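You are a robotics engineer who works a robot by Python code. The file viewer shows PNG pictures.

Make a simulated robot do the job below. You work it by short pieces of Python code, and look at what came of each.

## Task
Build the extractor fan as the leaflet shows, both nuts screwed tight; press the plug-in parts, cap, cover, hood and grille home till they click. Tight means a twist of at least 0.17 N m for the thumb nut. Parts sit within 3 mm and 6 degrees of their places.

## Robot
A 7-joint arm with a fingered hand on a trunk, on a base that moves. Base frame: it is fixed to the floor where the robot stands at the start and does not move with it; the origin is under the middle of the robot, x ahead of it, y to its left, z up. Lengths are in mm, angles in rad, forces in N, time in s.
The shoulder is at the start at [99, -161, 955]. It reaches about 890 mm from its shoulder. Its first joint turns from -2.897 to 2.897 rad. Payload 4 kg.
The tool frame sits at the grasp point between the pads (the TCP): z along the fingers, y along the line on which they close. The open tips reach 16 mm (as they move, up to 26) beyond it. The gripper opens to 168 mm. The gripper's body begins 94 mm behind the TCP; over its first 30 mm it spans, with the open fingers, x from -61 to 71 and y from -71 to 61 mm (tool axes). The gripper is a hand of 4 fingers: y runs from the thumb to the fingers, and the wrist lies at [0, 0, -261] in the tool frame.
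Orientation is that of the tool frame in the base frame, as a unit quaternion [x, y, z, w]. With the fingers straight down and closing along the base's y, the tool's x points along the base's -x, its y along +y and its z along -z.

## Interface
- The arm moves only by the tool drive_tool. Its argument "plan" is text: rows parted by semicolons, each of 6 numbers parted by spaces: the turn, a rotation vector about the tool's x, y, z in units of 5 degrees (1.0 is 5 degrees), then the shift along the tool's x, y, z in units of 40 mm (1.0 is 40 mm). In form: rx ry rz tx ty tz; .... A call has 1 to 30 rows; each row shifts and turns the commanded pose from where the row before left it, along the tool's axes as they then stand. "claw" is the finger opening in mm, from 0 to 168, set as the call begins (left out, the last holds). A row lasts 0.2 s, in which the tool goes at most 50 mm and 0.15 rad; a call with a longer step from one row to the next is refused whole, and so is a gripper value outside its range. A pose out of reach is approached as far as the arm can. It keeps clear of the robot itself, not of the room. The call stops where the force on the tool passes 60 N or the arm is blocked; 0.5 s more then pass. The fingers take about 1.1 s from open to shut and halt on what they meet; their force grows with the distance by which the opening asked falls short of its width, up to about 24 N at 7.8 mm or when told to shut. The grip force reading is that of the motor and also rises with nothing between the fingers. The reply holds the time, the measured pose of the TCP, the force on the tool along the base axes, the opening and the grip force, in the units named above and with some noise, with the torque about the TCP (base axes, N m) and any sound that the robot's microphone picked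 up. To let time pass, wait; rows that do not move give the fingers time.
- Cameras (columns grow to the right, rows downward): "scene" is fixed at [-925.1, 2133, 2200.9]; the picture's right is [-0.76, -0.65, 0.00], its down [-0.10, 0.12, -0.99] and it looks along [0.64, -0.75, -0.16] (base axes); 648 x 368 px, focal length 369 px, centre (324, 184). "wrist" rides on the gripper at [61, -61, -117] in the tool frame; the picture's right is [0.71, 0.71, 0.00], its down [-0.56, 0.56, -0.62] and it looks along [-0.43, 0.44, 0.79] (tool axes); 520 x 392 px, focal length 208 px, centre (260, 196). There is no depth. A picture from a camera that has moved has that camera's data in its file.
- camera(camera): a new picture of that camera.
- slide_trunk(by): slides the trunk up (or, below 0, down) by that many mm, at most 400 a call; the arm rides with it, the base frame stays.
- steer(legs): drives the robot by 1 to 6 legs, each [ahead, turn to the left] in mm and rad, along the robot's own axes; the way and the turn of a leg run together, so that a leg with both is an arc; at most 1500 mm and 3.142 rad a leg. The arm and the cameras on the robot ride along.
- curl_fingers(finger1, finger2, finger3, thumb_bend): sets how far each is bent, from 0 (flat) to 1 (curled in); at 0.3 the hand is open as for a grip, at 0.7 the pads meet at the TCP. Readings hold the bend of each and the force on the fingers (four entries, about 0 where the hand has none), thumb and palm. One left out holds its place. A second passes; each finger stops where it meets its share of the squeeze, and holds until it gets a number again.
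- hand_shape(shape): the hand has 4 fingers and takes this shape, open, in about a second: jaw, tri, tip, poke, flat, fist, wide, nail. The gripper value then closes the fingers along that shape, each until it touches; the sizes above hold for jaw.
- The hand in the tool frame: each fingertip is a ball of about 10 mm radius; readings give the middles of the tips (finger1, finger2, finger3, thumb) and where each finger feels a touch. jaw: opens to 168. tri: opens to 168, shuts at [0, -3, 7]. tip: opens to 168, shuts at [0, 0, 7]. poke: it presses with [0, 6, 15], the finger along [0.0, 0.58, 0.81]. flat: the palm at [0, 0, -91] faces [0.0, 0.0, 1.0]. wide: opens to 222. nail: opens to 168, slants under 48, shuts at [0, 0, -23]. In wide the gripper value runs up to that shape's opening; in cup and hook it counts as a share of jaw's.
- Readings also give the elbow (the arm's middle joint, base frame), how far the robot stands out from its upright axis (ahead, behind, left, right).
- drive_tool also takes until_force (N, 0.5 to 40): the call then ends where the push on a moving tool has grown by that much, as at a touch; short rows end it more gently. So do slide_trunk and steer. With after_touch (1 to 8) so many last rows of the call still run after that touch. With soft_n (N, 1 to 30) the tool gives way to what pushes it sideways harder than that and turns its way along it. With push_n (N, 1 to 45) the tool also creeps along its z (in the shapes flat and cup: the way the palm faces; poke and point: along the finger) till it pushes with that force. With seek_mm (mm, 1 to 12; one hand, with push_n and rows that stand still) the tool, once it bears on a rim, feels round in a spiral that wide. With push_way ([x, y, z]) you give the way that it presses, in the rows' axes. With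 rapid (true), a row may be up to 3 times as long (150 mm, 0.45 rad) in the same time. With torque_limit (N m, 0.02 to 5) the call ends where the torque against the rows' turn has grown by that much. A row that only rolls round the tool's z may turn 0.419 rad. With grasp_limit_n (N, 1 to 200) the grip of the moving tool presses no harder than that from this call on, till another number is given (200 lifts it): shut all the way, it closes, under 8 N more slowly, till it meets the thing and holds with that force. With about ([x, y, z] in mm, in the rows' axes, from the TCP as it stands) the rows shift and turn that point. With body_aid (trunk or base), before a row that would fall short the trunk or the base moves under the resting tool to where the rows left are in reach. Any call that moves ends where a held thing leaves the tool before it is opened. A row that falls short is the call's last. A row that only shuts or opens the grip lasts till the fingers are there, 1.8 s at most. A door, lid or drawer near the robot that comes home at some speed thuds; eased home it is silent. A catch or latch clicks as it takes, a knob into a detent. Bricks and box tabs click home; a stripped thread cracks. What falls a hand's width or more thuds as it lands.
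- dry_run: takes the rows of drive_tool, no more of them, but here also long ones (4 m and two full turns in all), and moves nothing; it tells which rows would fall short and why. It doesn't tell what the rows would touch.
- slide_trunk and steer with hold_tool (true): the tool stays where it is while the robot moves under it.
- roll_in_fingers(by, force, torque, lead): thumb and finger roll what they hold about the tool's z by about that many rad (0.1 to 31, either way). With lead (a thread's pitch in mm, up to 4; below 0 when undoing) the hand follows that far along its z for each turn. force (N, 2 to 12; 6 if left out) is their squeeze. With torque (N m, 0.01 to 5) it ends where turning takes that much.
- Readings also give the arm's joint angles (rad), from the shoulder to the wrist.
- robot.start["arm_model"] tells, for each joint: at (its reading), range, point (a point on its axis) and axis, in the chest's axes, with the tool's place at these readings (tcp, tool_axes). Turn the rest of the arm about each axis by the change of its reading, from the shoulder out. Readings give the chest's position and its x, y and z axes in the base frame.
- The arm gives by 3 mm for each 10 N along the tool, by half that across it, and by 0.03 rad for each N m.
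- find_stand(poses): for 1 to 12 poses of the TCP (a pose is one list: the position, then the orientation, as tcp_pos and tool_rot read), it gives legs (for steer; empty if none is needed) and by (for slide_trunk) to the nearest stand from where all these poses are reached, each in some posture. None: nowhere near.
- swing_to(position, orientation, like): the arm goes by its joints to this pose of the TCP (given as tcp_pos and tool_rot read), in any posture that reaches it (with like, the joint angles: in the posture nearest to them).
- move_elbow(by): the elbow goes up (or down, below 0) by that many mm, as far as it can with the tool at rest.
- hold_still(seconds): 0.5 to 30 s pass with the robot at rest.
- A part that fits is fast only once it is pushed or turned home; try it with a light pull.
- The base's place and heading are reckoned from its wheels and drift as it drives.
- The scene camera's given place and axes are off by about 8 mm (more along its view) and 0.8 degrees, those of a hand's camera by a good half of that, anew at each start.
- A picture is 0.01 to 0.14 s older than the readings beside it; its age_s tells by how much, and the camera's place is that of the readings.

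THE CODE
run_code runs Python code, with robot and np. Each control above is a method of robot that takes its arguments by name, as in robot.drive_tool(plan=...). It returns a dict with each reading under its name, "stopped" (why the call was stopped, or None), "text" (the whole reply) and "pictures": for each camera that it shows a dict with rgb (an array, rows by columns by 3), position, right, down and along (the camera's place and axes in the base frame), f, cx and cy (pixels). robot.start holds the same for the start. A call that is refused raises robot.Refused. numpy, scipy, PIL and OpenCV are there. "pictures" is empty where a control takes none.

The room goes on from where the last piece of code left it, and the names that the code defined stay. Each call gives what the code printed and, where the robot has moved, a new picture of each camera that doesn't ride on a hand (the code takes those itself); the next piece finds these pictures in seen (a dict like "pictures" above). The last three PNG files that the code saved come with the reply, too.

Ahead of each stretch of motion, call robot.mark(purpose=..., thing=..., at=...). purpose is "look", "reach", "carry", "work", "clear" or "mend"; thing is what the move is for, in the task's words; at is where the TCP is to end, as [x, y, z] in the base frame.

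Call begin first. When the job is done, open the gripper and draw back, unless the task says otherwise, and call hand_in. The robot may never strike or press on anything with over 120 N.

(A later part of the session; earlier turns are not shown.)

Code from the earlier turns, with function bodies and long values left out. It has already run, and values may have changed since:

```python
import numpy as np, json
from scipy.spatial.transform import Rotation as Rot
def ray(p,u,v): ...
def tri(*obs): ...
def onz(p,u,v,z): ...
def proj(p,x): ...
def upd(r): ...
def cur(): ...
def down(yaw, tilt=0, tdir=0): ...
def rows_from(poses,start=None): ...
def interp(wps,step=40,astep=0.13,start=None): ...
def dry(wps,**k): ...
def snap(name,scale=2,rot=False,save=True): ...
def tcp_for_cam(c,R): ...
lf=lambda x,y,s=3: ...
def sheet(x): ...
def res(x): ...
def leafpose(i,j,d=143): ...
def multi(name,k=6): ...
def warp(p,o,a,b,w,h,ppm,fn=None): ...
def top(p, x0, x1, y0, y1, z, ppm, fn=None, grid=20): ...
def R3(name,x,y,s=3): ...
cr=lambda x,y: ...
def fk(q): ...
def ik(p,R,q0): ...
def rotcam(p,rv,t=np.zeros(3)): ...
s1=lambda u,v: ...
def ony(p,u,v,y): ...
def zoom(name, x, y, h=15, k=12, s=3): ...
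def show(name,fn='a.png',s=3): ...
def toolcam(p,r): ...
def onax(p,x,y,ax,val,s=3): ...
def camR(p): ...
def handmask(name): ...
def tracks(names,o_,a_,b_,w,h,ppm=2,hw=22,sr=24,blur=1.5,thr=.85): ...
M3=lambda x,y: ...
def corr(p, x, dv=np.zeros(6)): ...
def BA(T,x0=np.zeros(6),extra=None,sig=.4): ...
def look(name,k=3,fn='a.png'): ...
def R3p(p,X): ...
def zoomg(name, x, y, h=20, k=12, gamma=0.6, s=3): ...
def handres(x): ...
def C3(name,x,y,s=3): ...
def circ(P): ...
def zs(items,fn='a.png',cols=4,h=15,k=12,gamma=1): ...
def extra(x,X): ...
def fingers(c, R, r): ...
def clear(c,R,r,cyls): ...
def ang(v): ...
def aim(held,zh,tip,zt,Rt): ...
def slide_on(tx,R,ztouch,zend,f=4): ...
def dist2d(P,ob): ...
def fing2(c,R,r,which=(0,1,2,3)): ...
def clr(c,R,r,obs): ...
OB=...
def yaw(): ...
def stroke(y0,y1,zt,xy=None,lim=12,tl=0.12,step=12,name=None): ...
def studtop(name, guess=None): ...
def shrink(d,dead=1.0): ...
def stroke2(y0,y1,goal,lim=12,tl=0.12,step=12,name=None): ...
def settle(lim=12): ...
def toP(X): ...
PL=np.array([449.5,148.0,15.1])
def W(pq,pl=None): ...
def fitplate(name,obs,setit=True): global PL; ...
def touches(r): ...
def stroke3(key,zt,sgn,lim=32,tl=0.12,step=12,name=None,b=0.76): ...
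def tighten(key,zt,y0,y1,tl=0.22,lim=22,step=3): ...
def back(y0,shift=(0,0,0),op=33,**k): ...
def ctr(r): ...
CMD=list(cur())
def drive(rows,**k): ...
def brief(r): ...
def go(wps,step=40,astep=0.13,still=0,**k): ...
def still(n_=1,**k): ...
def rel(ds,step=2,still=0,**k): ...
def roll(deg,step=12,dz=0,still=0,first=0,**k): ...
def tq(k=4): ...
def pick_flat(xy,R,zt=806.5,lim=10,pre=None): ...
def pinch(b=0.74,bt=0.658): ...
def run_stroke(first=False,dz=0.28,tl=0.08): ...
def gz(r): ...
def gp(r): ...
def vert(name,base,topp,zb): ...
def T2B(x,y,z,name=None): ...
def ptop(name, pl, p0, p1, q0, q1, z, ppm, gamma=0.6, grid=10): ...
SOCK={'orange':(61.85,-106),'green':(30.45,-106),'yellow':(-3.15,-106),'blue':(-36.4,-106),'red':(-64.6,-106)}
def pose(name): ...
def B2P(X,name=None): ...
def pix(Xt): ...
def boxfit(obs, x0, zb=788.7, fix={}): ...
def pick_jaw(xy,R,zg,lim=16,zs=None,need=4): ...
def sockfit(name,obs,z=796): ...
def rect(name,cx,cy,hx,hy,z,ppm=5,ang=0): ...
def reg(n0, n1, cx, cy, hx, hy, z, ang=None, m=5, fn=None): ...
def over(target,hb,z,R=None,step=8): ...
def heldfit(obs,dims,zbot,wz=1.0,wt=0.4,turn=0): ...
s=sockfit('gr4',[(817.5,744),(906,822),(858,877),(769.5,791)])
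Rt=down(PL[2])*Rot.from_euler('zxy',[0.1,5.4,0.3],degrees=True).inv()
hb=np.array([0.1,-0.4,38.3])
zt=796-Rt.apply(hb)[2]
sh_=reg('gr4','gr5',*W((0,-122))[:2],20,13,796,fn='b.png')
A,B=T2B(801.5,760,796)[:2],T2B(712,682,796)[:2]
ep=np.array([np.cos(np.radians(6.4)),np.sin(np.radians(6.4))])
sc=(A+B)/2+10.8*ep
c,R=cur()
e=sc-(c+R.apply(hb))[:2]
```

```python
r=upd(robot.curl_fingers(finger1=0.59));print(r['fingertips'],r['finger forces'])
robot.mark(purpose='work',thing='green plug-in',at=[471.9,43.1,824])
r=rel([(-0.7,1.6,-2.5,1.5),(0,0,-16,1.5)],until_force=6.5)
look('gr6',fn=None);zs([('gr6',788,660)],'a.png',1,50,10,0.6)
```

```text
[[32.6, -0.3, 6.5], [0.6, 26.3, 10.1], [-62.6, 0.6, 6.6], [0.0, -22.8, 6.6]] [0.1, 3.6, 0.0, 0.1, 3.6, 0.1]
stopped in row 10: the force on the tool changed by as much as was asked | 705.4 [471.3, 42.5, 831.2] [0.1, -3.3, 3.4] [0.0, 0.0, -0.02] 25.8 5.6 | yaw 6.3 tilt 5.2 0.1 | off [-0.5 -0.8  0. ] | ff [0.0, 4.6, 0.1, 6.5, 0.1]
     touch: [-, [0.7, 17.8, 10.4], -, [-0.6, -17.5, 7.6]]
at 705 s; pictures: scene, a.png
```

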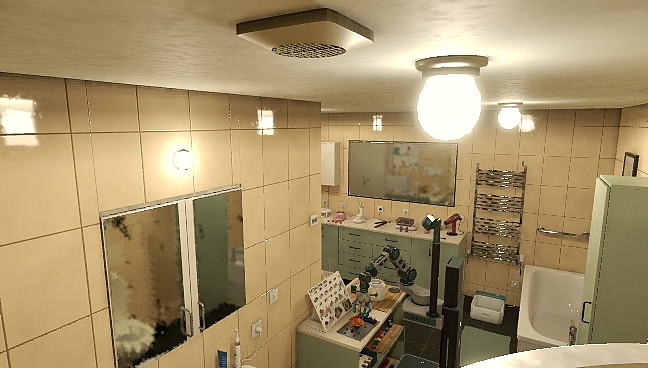

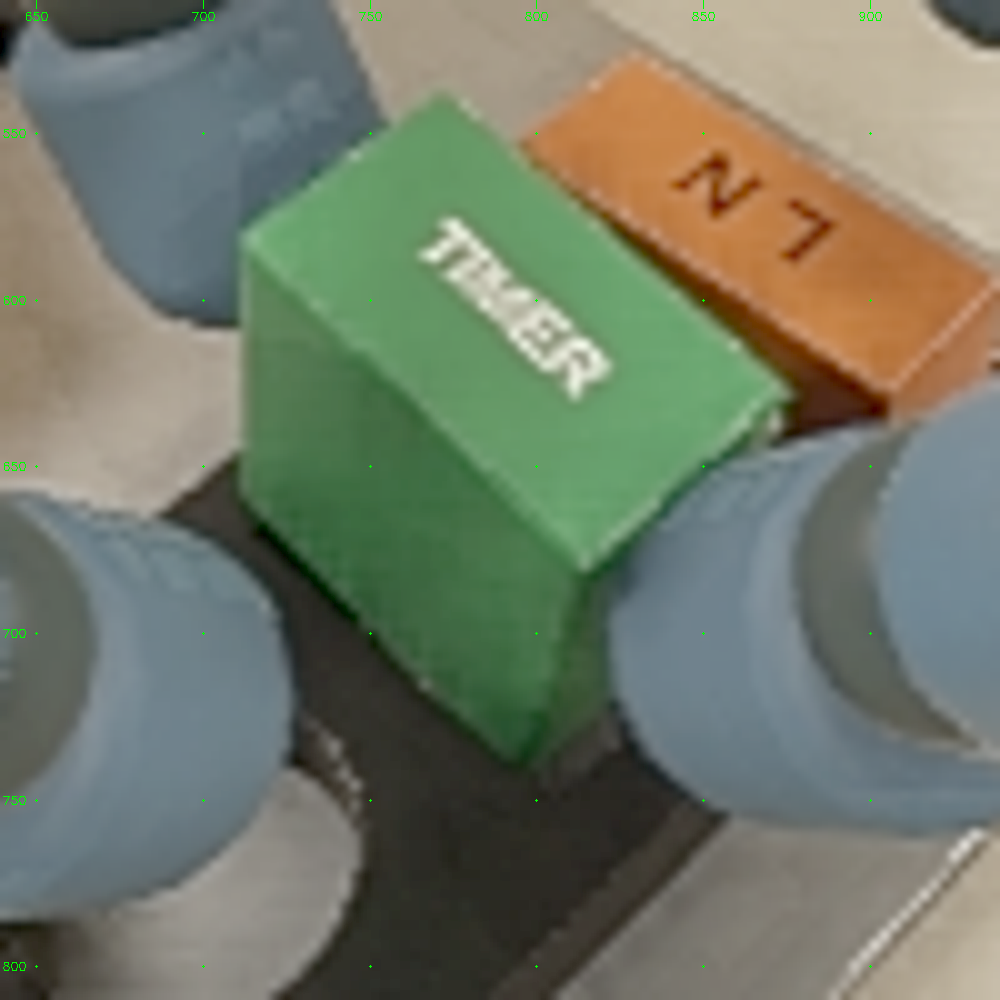

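```python
h=heldfit([((1,-1,1),(814,682)),((1,1,1),(711,581)),((-1,1,1),(772,537)),((-1,-1,1),(878,630)),((1,-1,0),(796,742)),((1,1,0),(711,659))],(19.1,33.2,39.5),36.5,wz=0.5,wt=0.05)
c,R=cur();print('bottom in base',c+R.apply(h[:3]),'socket',sc)
robot.mark(purpose='mend',thing='green plug-in',at=[471.5,42.5,839])
r=rel([(0,-0.5,8,2.5)],still=1)
look('gr7',fn=None);zs([('gr7',788,660)],'a.png',1,45,12,0.6)
```

```text
held bottom [ 0.66  2.76 35.8 ] turn 0.3 tilt [-7.24 -0.15] res [ 1.8  0.7 -0.  -0.   0.1 -0.1 -2.3 -0.9 -0.5  1.7  1.  -1.4 -0.3 -0.4
 -0. ]
bottom in base [470.30904617  48.38015603 795.78318402] socket [471.89912648  46.52522337]
ok | 706.5 [471.9, 43.1, 838.6] [0.3, 0.0, 0.1] [0.03, 0.0, 0.02] 23.4 5.9 | yaw 6.4 tilt 5.0 0.2 | off [ 0.1  0.3 -0.6] | ff [0.0, 5.7, 0.1, 5.8, 0.0]
     touch: [-, [-0.1, 22.4, 11.3], -, [0.1, -12.5, 5.4]]
at 707 s; pictures: scene, a.png
```

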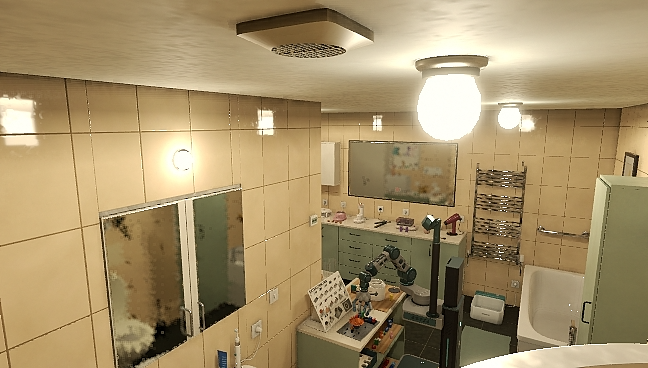

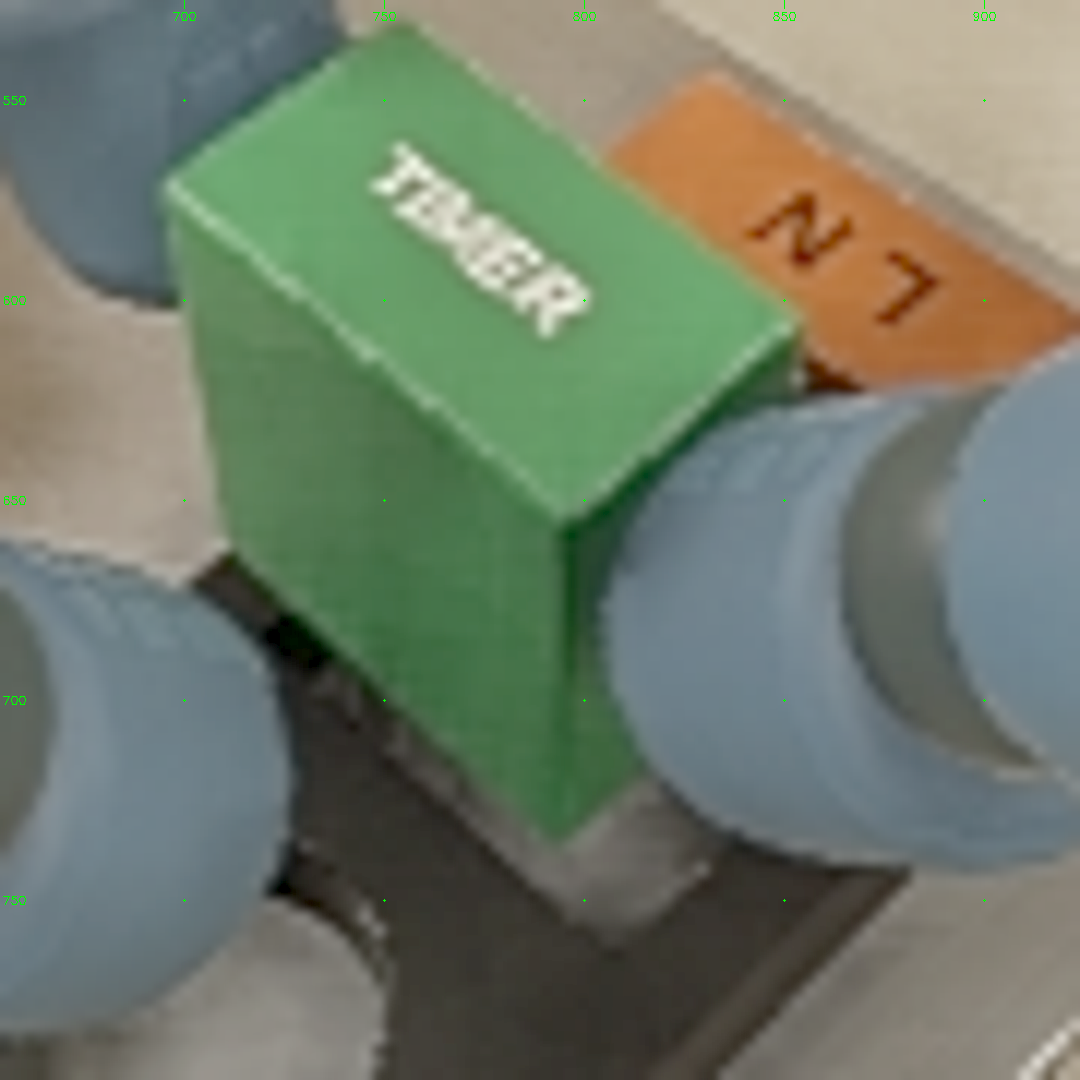

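```python
h=heldfit([((1,-1,1),(795.5,656)),((1,1,1),(694,571.5)),((-1,1,1),(756,529)),((-1,-1,1),(855.5,607)),((1,-1,0),(793,738)),((1,1,0),(711,662))],(19.1,33.2,39.5),37.5,wz=0.7,wt=0.05)
A,B=T2B(807,762,796)[:2],T2B(717,684,796)[:2];sc=(A+B)/2+10.8*ep;print(sc,np.linalg.norm(A-B))
Rt=down(PL[2])*Rot.from_euler('zxy',h[3:],degrees=True).inv();hb=h[:3];zt=796-Rt.apply(hb)[2];print(zt)
r=over(sc,hb,zt+4.5,Rt,step=3)
look('gr8',fn=None);zs([('gr8',788,660)],'a.png',1,45,12,0.6)
```

```text
held bottom [ 0.5   3.83 37.07] turn 0.43 tilt [1.18 0.72] res [-0.3  0.6  1.2 -0.5 -1.   0.9 -0.  -0.9  0.3  0.8 -0.2 -0.9 -0.3  0.1
  0. ]
[471.59888551  46.08728873] 35.53417603406706
832.9858508526529
move [ 0.23 -1.39]
ok | 707.6 [472.7, 42.3, 836.2] [0.2, 0.2, -0.8] [-0.01, -0.04, -0.03] 23.3 5.6 | yaw 6.9 tilt 1.3 -0.4 | off [ 0.7  0.9 -1.3] | ff [0.0, 5.7, 0.0, 5.7, 0.0]
     touch: [-, [-0.5, 22.1, 10.2], -, [-0.2, -12.4, 5.1]]
at 708 s; pictures: scene, a.png
```

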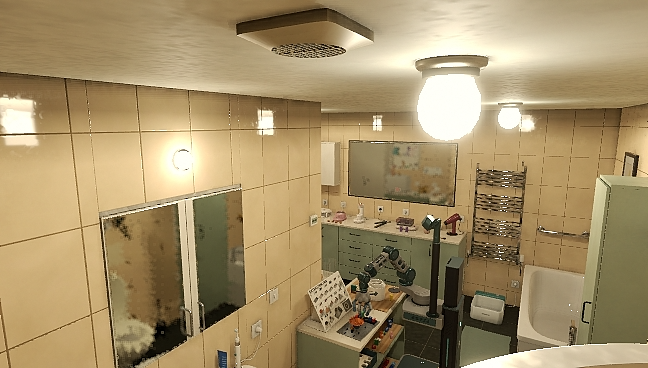

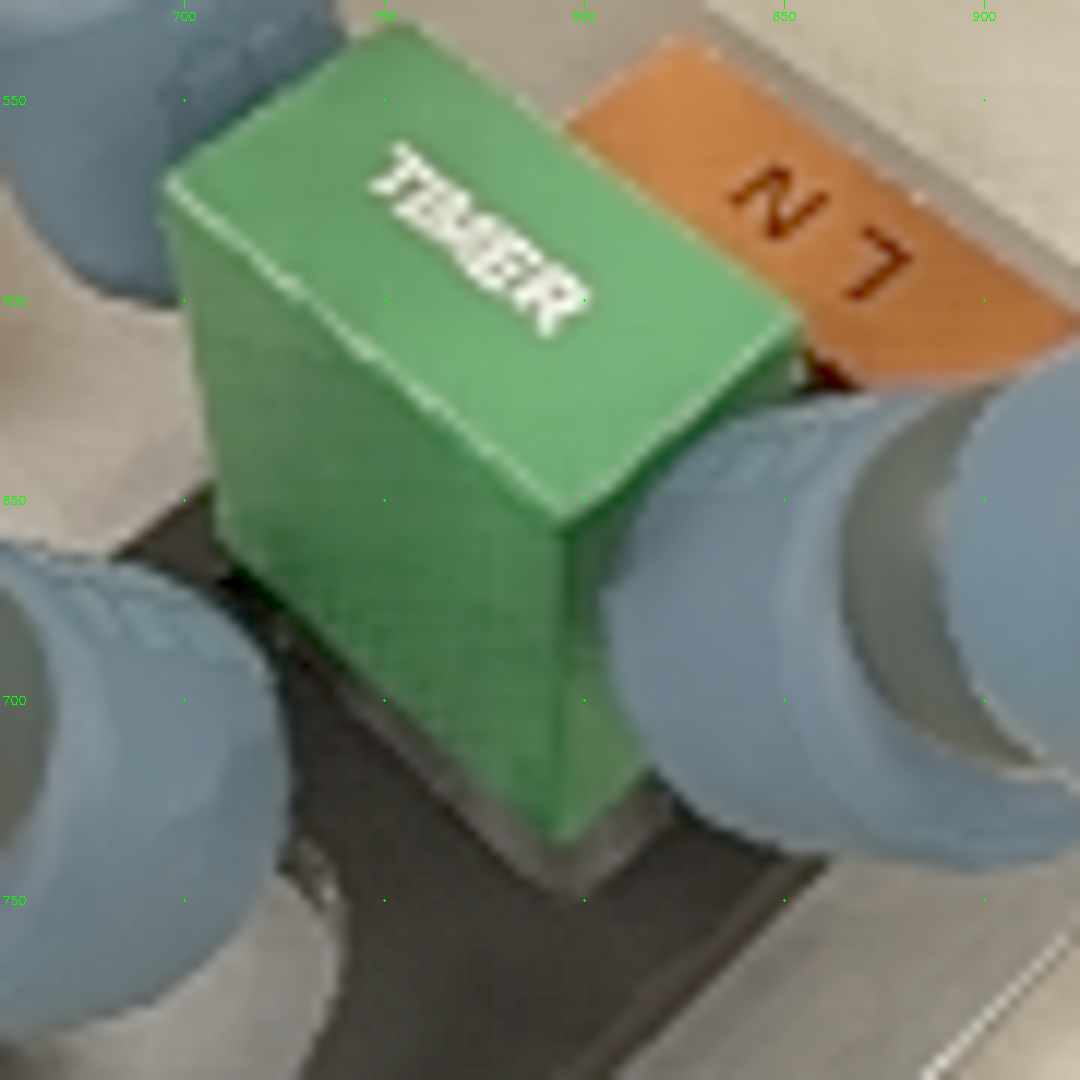

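```python
robot.mark(purpose='work',thing='green plug-in',at=[473,41.8,823])
r=rel([(0.2,-0.5,-1.5,1.5),(0,0,-8,1.2)],until_force=3)
look('gr9',fn=None);zs([('gr9',788,660)],'a.png',1,45,12,0.6)
```

```text
stopped in row 9: the force on the tool changed by as much as was asked | 709.8 [472.6, 40.5, 830.9] [-0.3, -1.3, -0.4] [-0.02, 0.03, -0.02] 23.2 6.1 | yaw 6.9 tilt 1.2 -0.4 | off [ 0.4 -0.4 -0. ] | ff [0.1, 5.6, 0.0, 6.6, 0.0]
     touch: [-, [-0.1, 21.5, 11.0], -, [-0.1, -12.5, 5.8]]
at 710 s; pictures: scene, a.png
```

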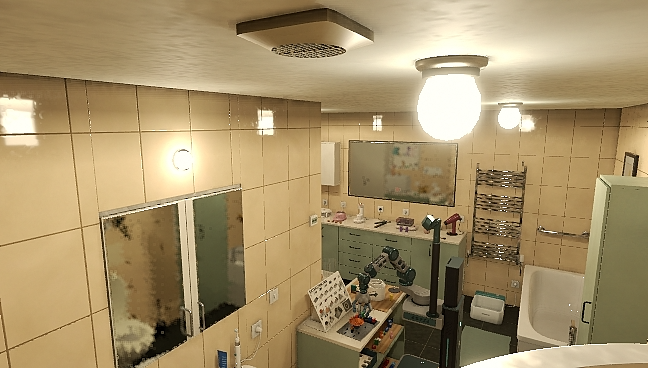

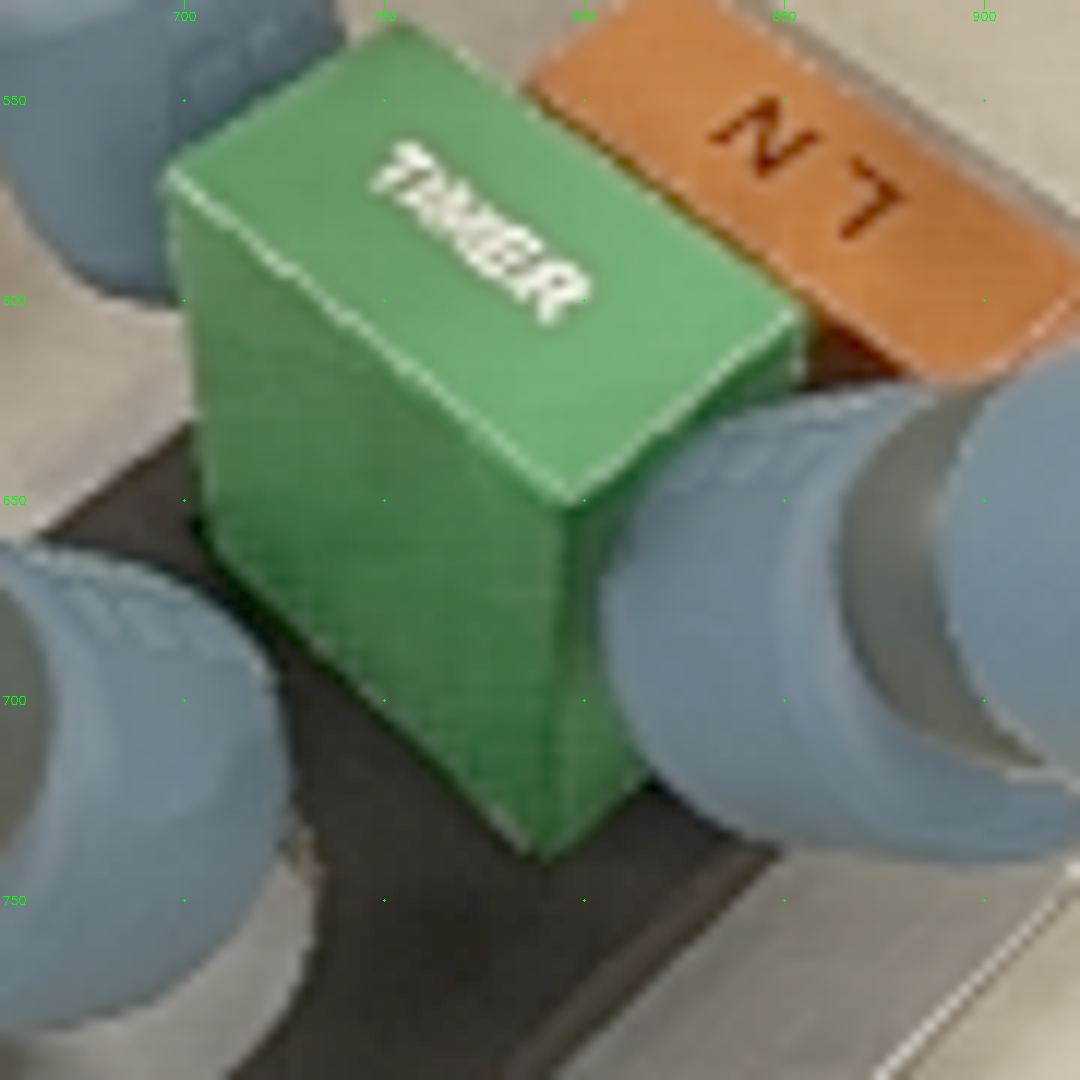

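```python
r=rel([(-0.8,-0.7,-1.5,1.5),(0,0,-10,1.2)],until_force=7)
look('gr10',fn=None);zs([('gr10',788,660)],'a.png',1,45,12,0.6)
```

```text
stopped in row 10: the force on the tool changed by as much as was asked | 712.2 [472.5, 40.6, 828.1] [0.0, -1.2, 2.1] [-0.03, 0.01, -0.03] 23.0 6.0 | yaw 6.9 tilt 1.2 -0.4 | off [1.1 0.4 3.2] | ff [0.0, 5.7, 0.0, 6.4, 0.1]
     touch: [-, [0.4, 21.8, 10.4], -, [-0.2, -11.9, 6.1]]
at 712 s; pictures: scene, a.png
```

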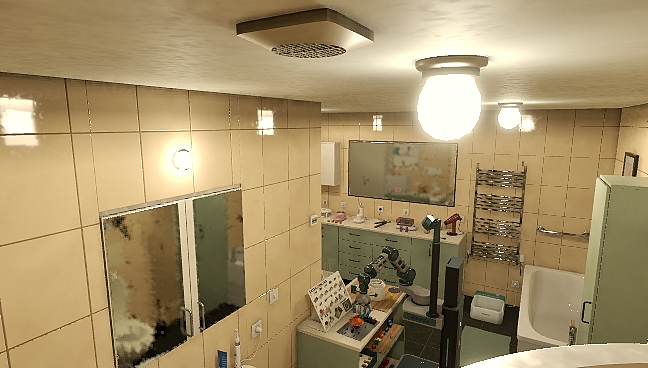

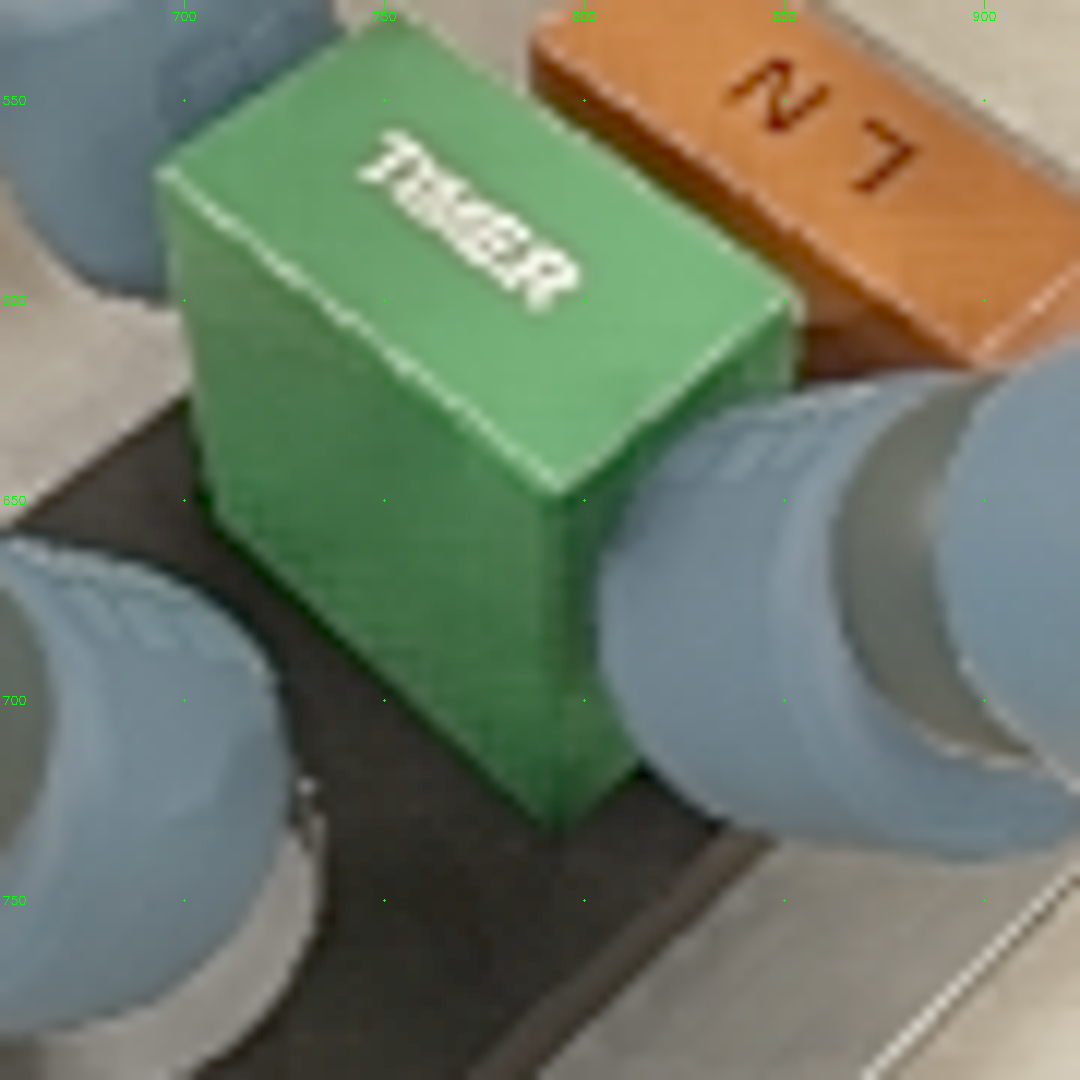

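```python
CMD[0]=cur()[0]
r=upd(robot.curl_fingers(finger2=0.565,thumb_bend=0.605));brief(r)
p=cur()[0];CMD[0]=p.copy();tc=T2B(773,588,831.5,'gr10');print(tc)
r=go([((p[0],p[1]+1,842),CMD[1],7),((tc[0],tc[1],857),down(PL[2]),8)])
r=still(4,claw=2);print(r['fingertips'])
look('gr11',fn=None);zs([('gr11',788,700)],'a.png',1,45,12,0.6)
```

```text
ok | 713.4 [472.5, 40.7, 827.6] [-0.9, 0.0, -0.2] [0.0, -0.01, 0.02] 29.8 0.1 | yaw 6.9 tilt 1.3 -0.4 | off [ 0.   0.1 -0.5] | ff [0.1, 0.1, 0.0, 0.0, 0.1]
     mean force: [0.3, 0.14, 0.02]
[471.41458062  44.71006401 831.5       ]
ok | 714.8 [469.9, 44.6, 856.0] [0.5, -0.1, -0.1] [0.02, 0.01, -0.02] 29.8 0.1 | yaw 6.2 tilt 0.2 -0.1 | off [-1.1 -0.1 -0.7] | ff [0.0, 0.0, 0.0, 0.1, 0.0]
ok | 718.1 [469.9, 44.6, 855.8] [0.5, 0.0, 0.5] [-0.01, 0.01, -0.03] 0.3 0.1 | yaw 6.3 tilt 0.2 -0.1 | off [-1.1 -0.1 -0.9] | ff [0.1, 0.0, 0.0, 0.0, 0.0]
     mean force: [-0.05, 0.01, 0.05]
[[12.2, 0.1, 9.3], [0.1, 8.9, 8.0], [-16.8, -0.1, 7.1], [-0.5, -9.0, 7.8]]
at 718 s; pictures: scene, a.png
```

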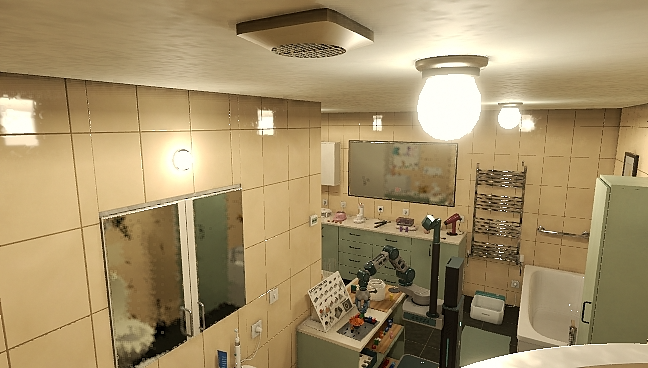

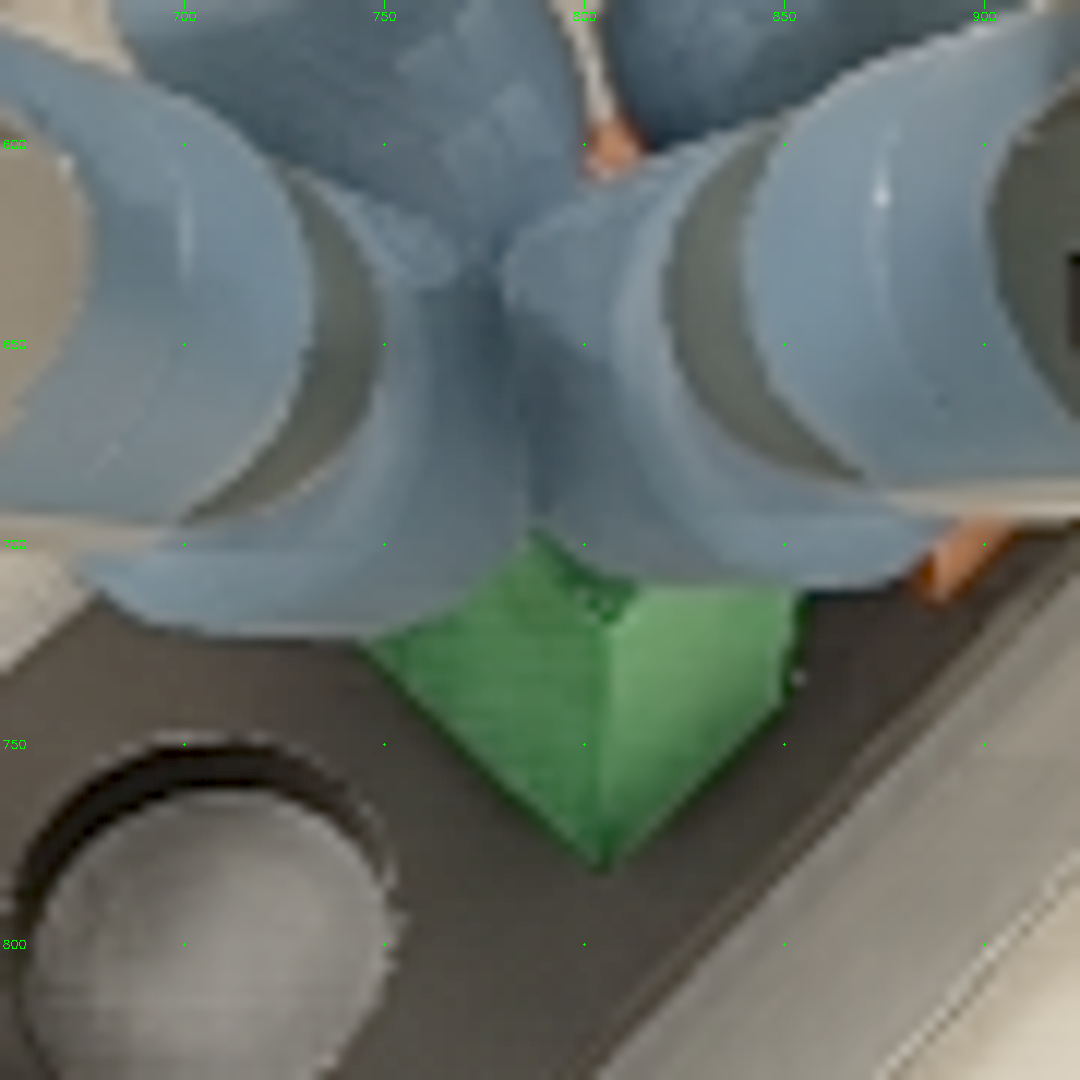

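```python
r=rel([(1.2,0.2,-3,3),(0,0,-18,1.5)],until_force=14)
```

```text
stopped in row 13: the force on the tool changed by as much as was asked | 721.3 [472.9, 44.2, 844.1] [-0.7, 1.0, 3.8] [-0.01, 0.0, -0.01] 0.3 15.8 | yaw 6.3 tilt 0.2 -0.1 | off [ 0.7 -0.7  0.9] | ff [0.0, 0.1, 0.1, 0.0, 0.0]
     heard: snap
at 721 s; pictures: scene
```

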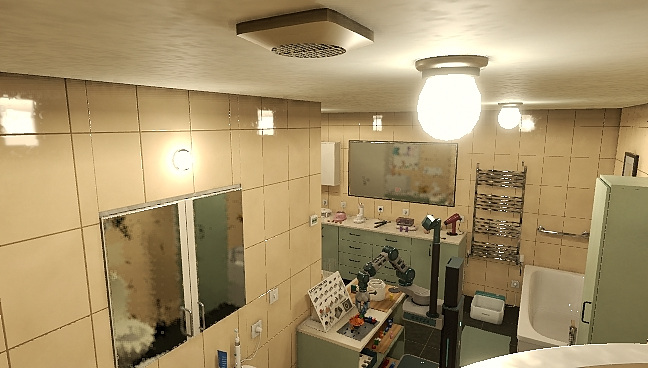

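```python
robot.mark(purpose='reach',thing='yellow plug-in',at=[459.5,-342,837])
Ry=down(-29);c=CMD[0].copy();yc=np.array([459.5,-342])
print(clr((*yc,837),Ry,28,{k:OB[k] for k in ('hood','rim')}))
wps=[((c[0],c[1],860),down(6),10),((465,0,890),down(0),30),((448,-200,905),down(-18),48),((452,-325,900),Ry,42),((*yc,888),Ry,14)]
t=dry(wps+[((*yc,836),Ry,20)])['text']
if not t.startswith('every'): raise RuntimeError(t)
r=go(wps,claw=36,still=1)
look('ye1');zs([('ye1',788,740)],'b.png',1,32,14,0.7)
```

```text
{'hood': 12.8, 'rim': 28.8}
17 every row is in reach
fingertips at the last pose, as now bent (base frame): [[450.0, -336.0, 827.0], [463.0, -334.0, 829.0], [469.0, -346.0, 829.0], [456.0, -347.0, 829.0]]
ok | 724.6 [461.3, -342.6, 887.8] [0.3, 0.4, 0.5] [0.02, -0.01, 0.01] 34.9 0.0 | yaw -28.6 tilt 0.2 0.2 | off [ 1.3 -0.4 -0.1] | ff [0.0, 0.1, 0.0, 0.0, 0.0]
at 725 s; pictures: scene, a.png, b.png
```

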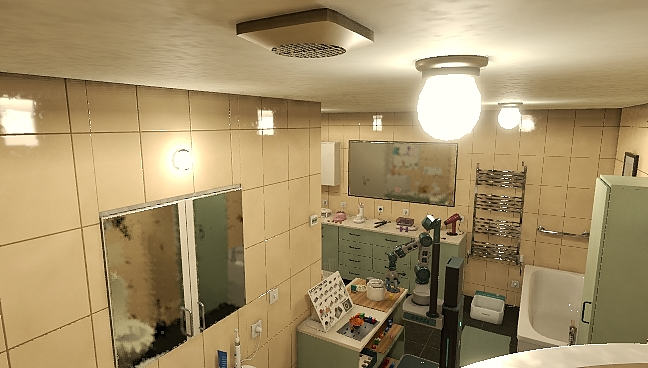

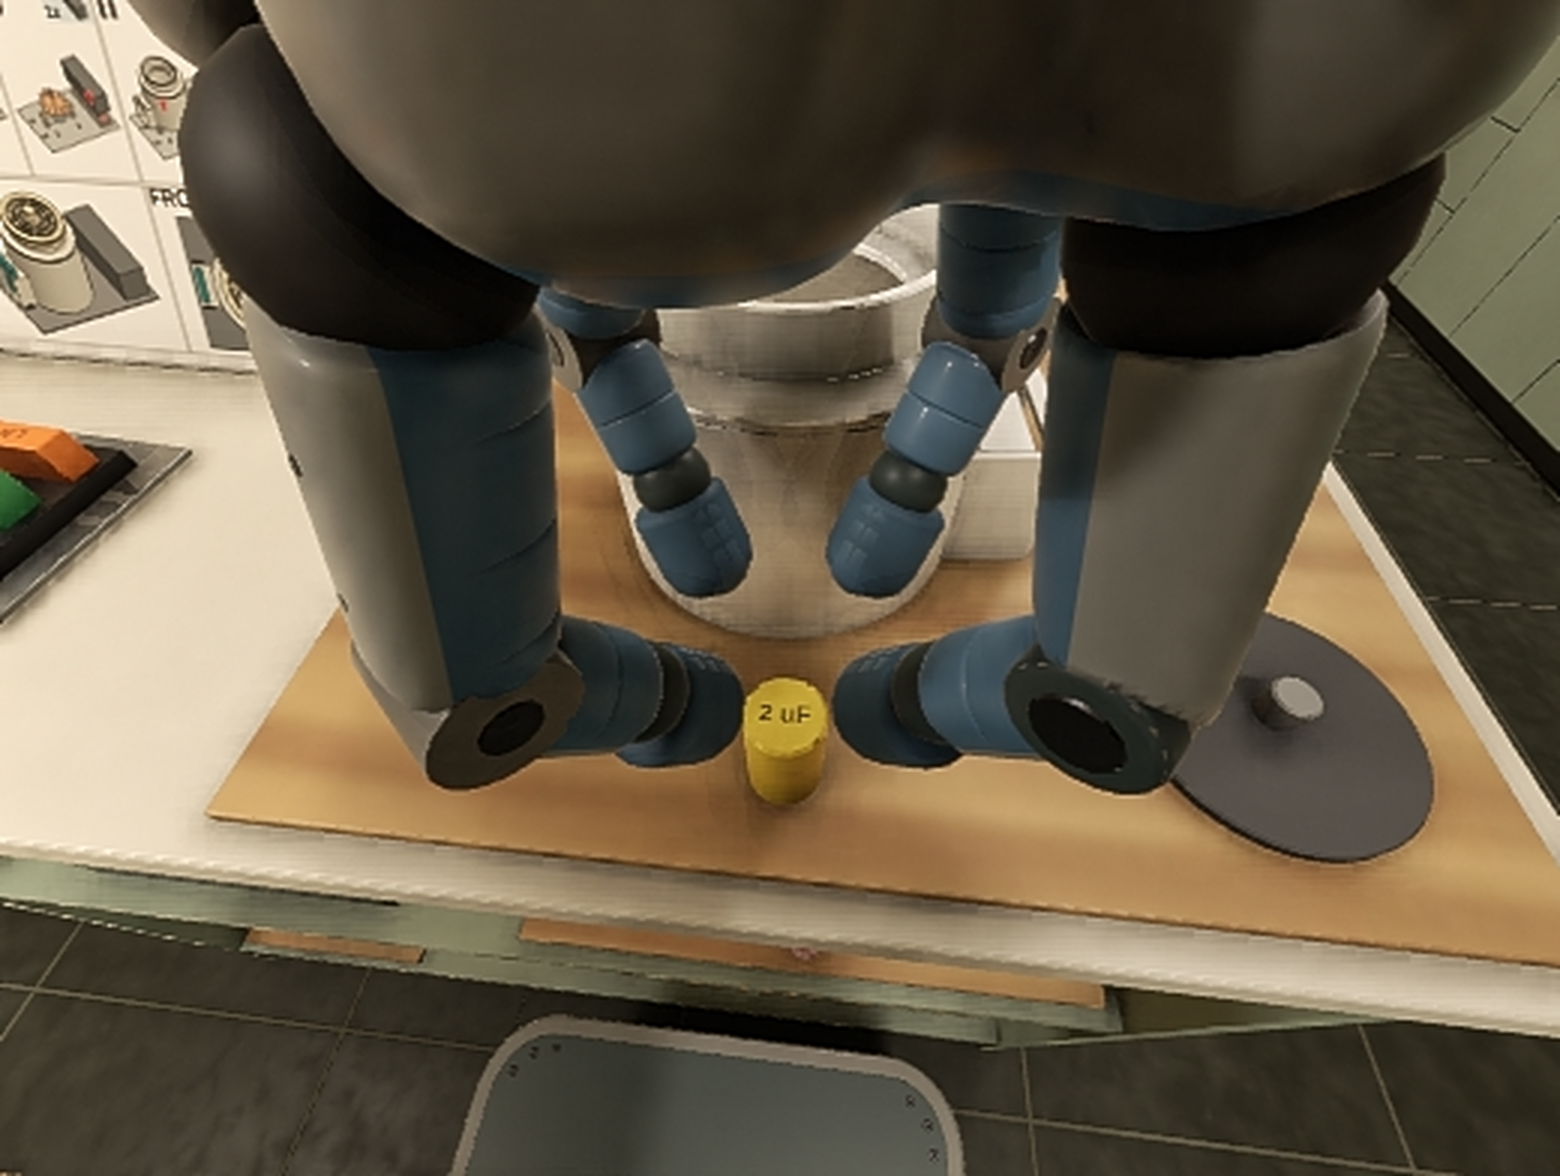

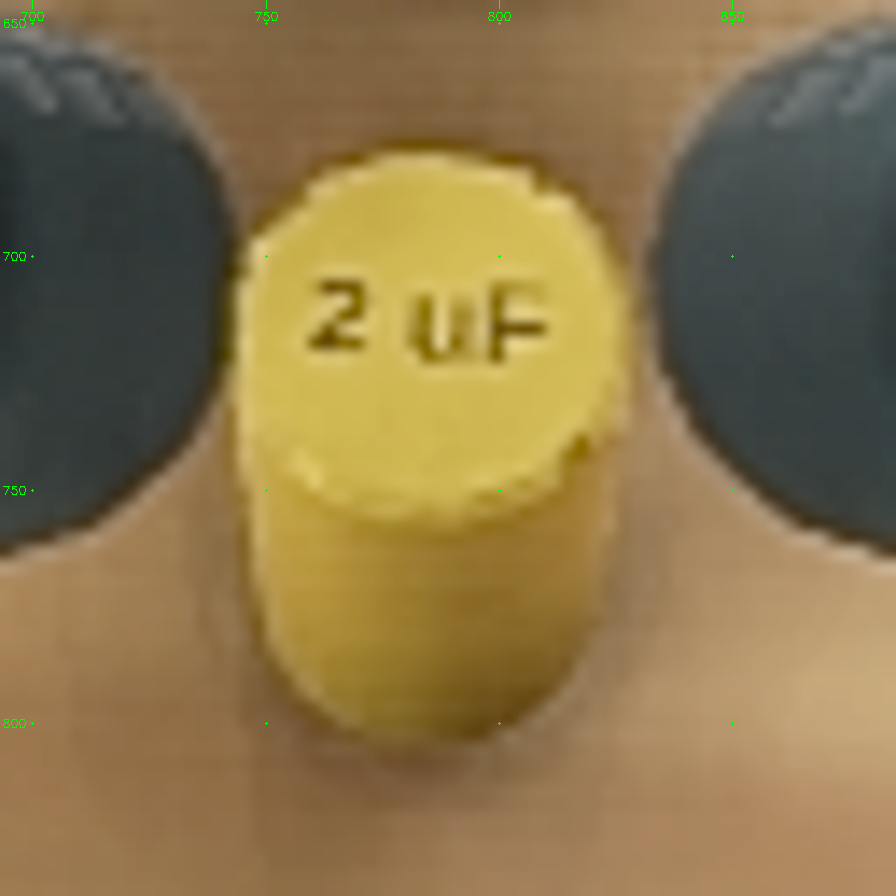

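```python
B=T2B(785,805,788.7);print(B)
for z in (830,834,838): 
    n1,f1=T2B(785,758,z),T2B(785,677,z);print(z,n1.round(1),((n1+f1)/2).round(1),np.linalg.norm(n1-f1).round(1),np.linalg.norm(T2B(742,716,z)-T2B(828,716,z)).round(1))
```

```text
[ 448.87237637 -345.88246531  788.7       ]
830 [ 448.9 -345.7  830. ] [ 461.7 -341.9  830. ] 26.7 26.1
834 [ 447.3 -346.2  834. ] [ 459.8 -342.5  834. ] 26.1 25.5
838 [ 445.8 -346.6  838. ] [ 458. -343.  838.] 25.5 24.9
at 725 s; pictures: none, as the robot has not moved
```

```python
yc=np.array([460.6,-342.2])
r=pick_jaw(yc-[0.6,0],Ry,833.5,lim=14)
zb_=cur()[0][2]-788.7;print('bottom in tool',zb_)
look('ye2',fn=None);zs([('ye2',788,640)],'b.png',1,40,11,0.7)
```

```text
ok | 725.5 [460.4, -341.4, 859.4] [0.0, 0.0, 0.7] [0.04, 0.01, 0.01] 34.9 0.0 | yaw -28.6 tilt 0.1 0.2 | off [ 0.3  0.6 -0.1] | ff [0.0, 0.0, 0.1, 0.1, 0.1]
ok | 727.1 [459.8, -340.9, 832.8] [-0.8, -0.3, 1.2] [0.03, -0.01, 0.0] 34.9 0.1 | yaw -29.2 tilt 0.2 0.2 | off [-0.1  0.9 -0.5] | ff [0.1, 0.0, 0.0, 0.1, 0.0]
ok | 728.9 [459.7, -341.0, 832.8] [0.1, -0.1, 0.5] [0.0, 0.03, -0.02] 21.9 14.0 | yaw -29.2 tilt 0.2 0.2 | off [-0.2  0.8 -0.5] | ff [12.4, 12.1, 12.7, 11.9, 0.1]
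     mean force: [0.16, -0.06, 0.17] | touch: [[13.7, 1.5, 5.6], [-0.6, 14.2, 6.0], [-13.3, 0.8, 7.0], [1.1, -11.7, 5.2]]
[[19.0, -0.1, 6.0], [-0.1, 19.9, 6.1], [-19.5, -0.2, 7.3], [-0.5, -19.4, 6.1]] [0.2, 1.2, 0]
bottom in tool 44.09999999999991
at 729 s; pictures: scene, b.png
```

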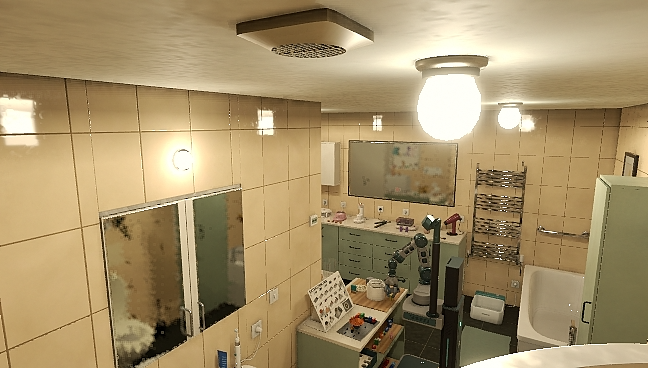

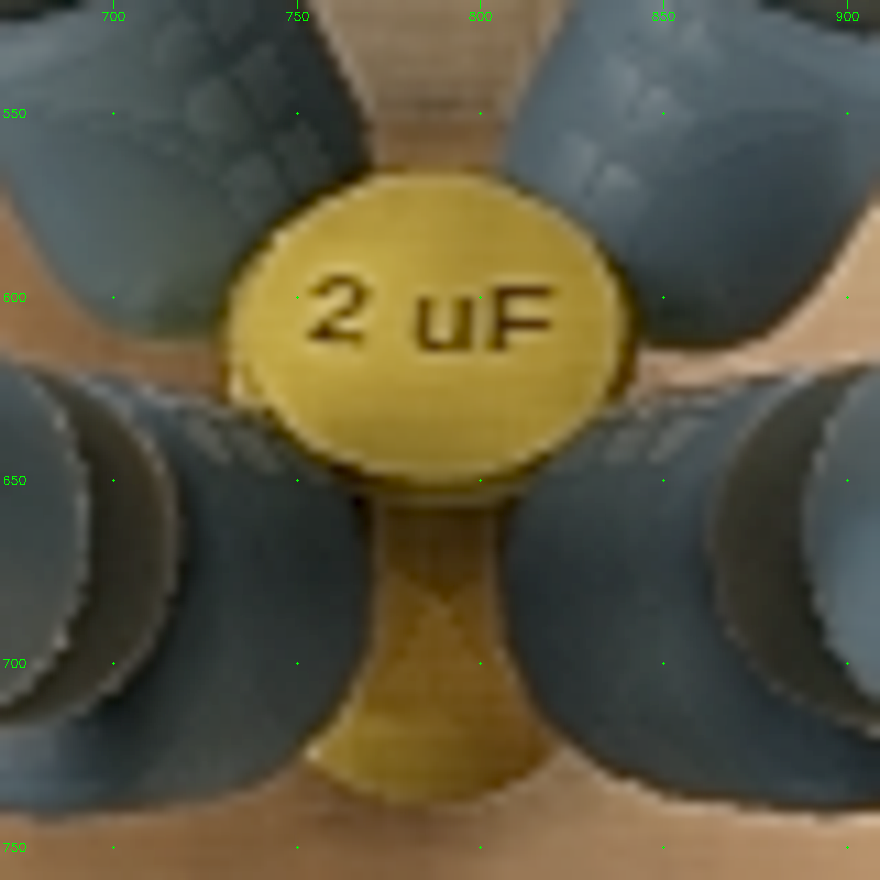

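```python
S=W(SOCK['yellow'])[:2]+[0.3,2.0];Ry2=down(PL[2]-45)
robot.mark(purpose='carry',thing='yellow plug-in',at=[*S.round(1),835])
c=CMD[0].copy()
wps=[((c[0],c[1],846),Ry,7),((c[0]-4,c[1]+12,885),Ry,22),((445,-200,900),down(-33),42),((446,0,892),Ry2,45),((S[0]+8,S[1]+1,878),Ry2,20)]
r=go(wps,still=1)
look('ye3');zs([('ye3',788,740)],'b.png',1,40,11,0.5)
```

```text
ok | 732.7 [446.2, 43.0, 876.6] [0.1, -0.2, -0.6] [0.01, -0.02, -0.02] 22.0 14.0 | yaw -38.5 tilt -0.0 0.3 | off [-0.1  0.2 -1. ] | ff [12.2, 12.2, 13.0, 11.9, 0.0]
     touch: [[13.5, 1.1, 5.6], [-1.1, 13.8, 7.1], [-13.5, -0.7, 7.4], [0.9, -11.6, 6.2]]
at 733 s; pictures: scene, a.png, b.png
```

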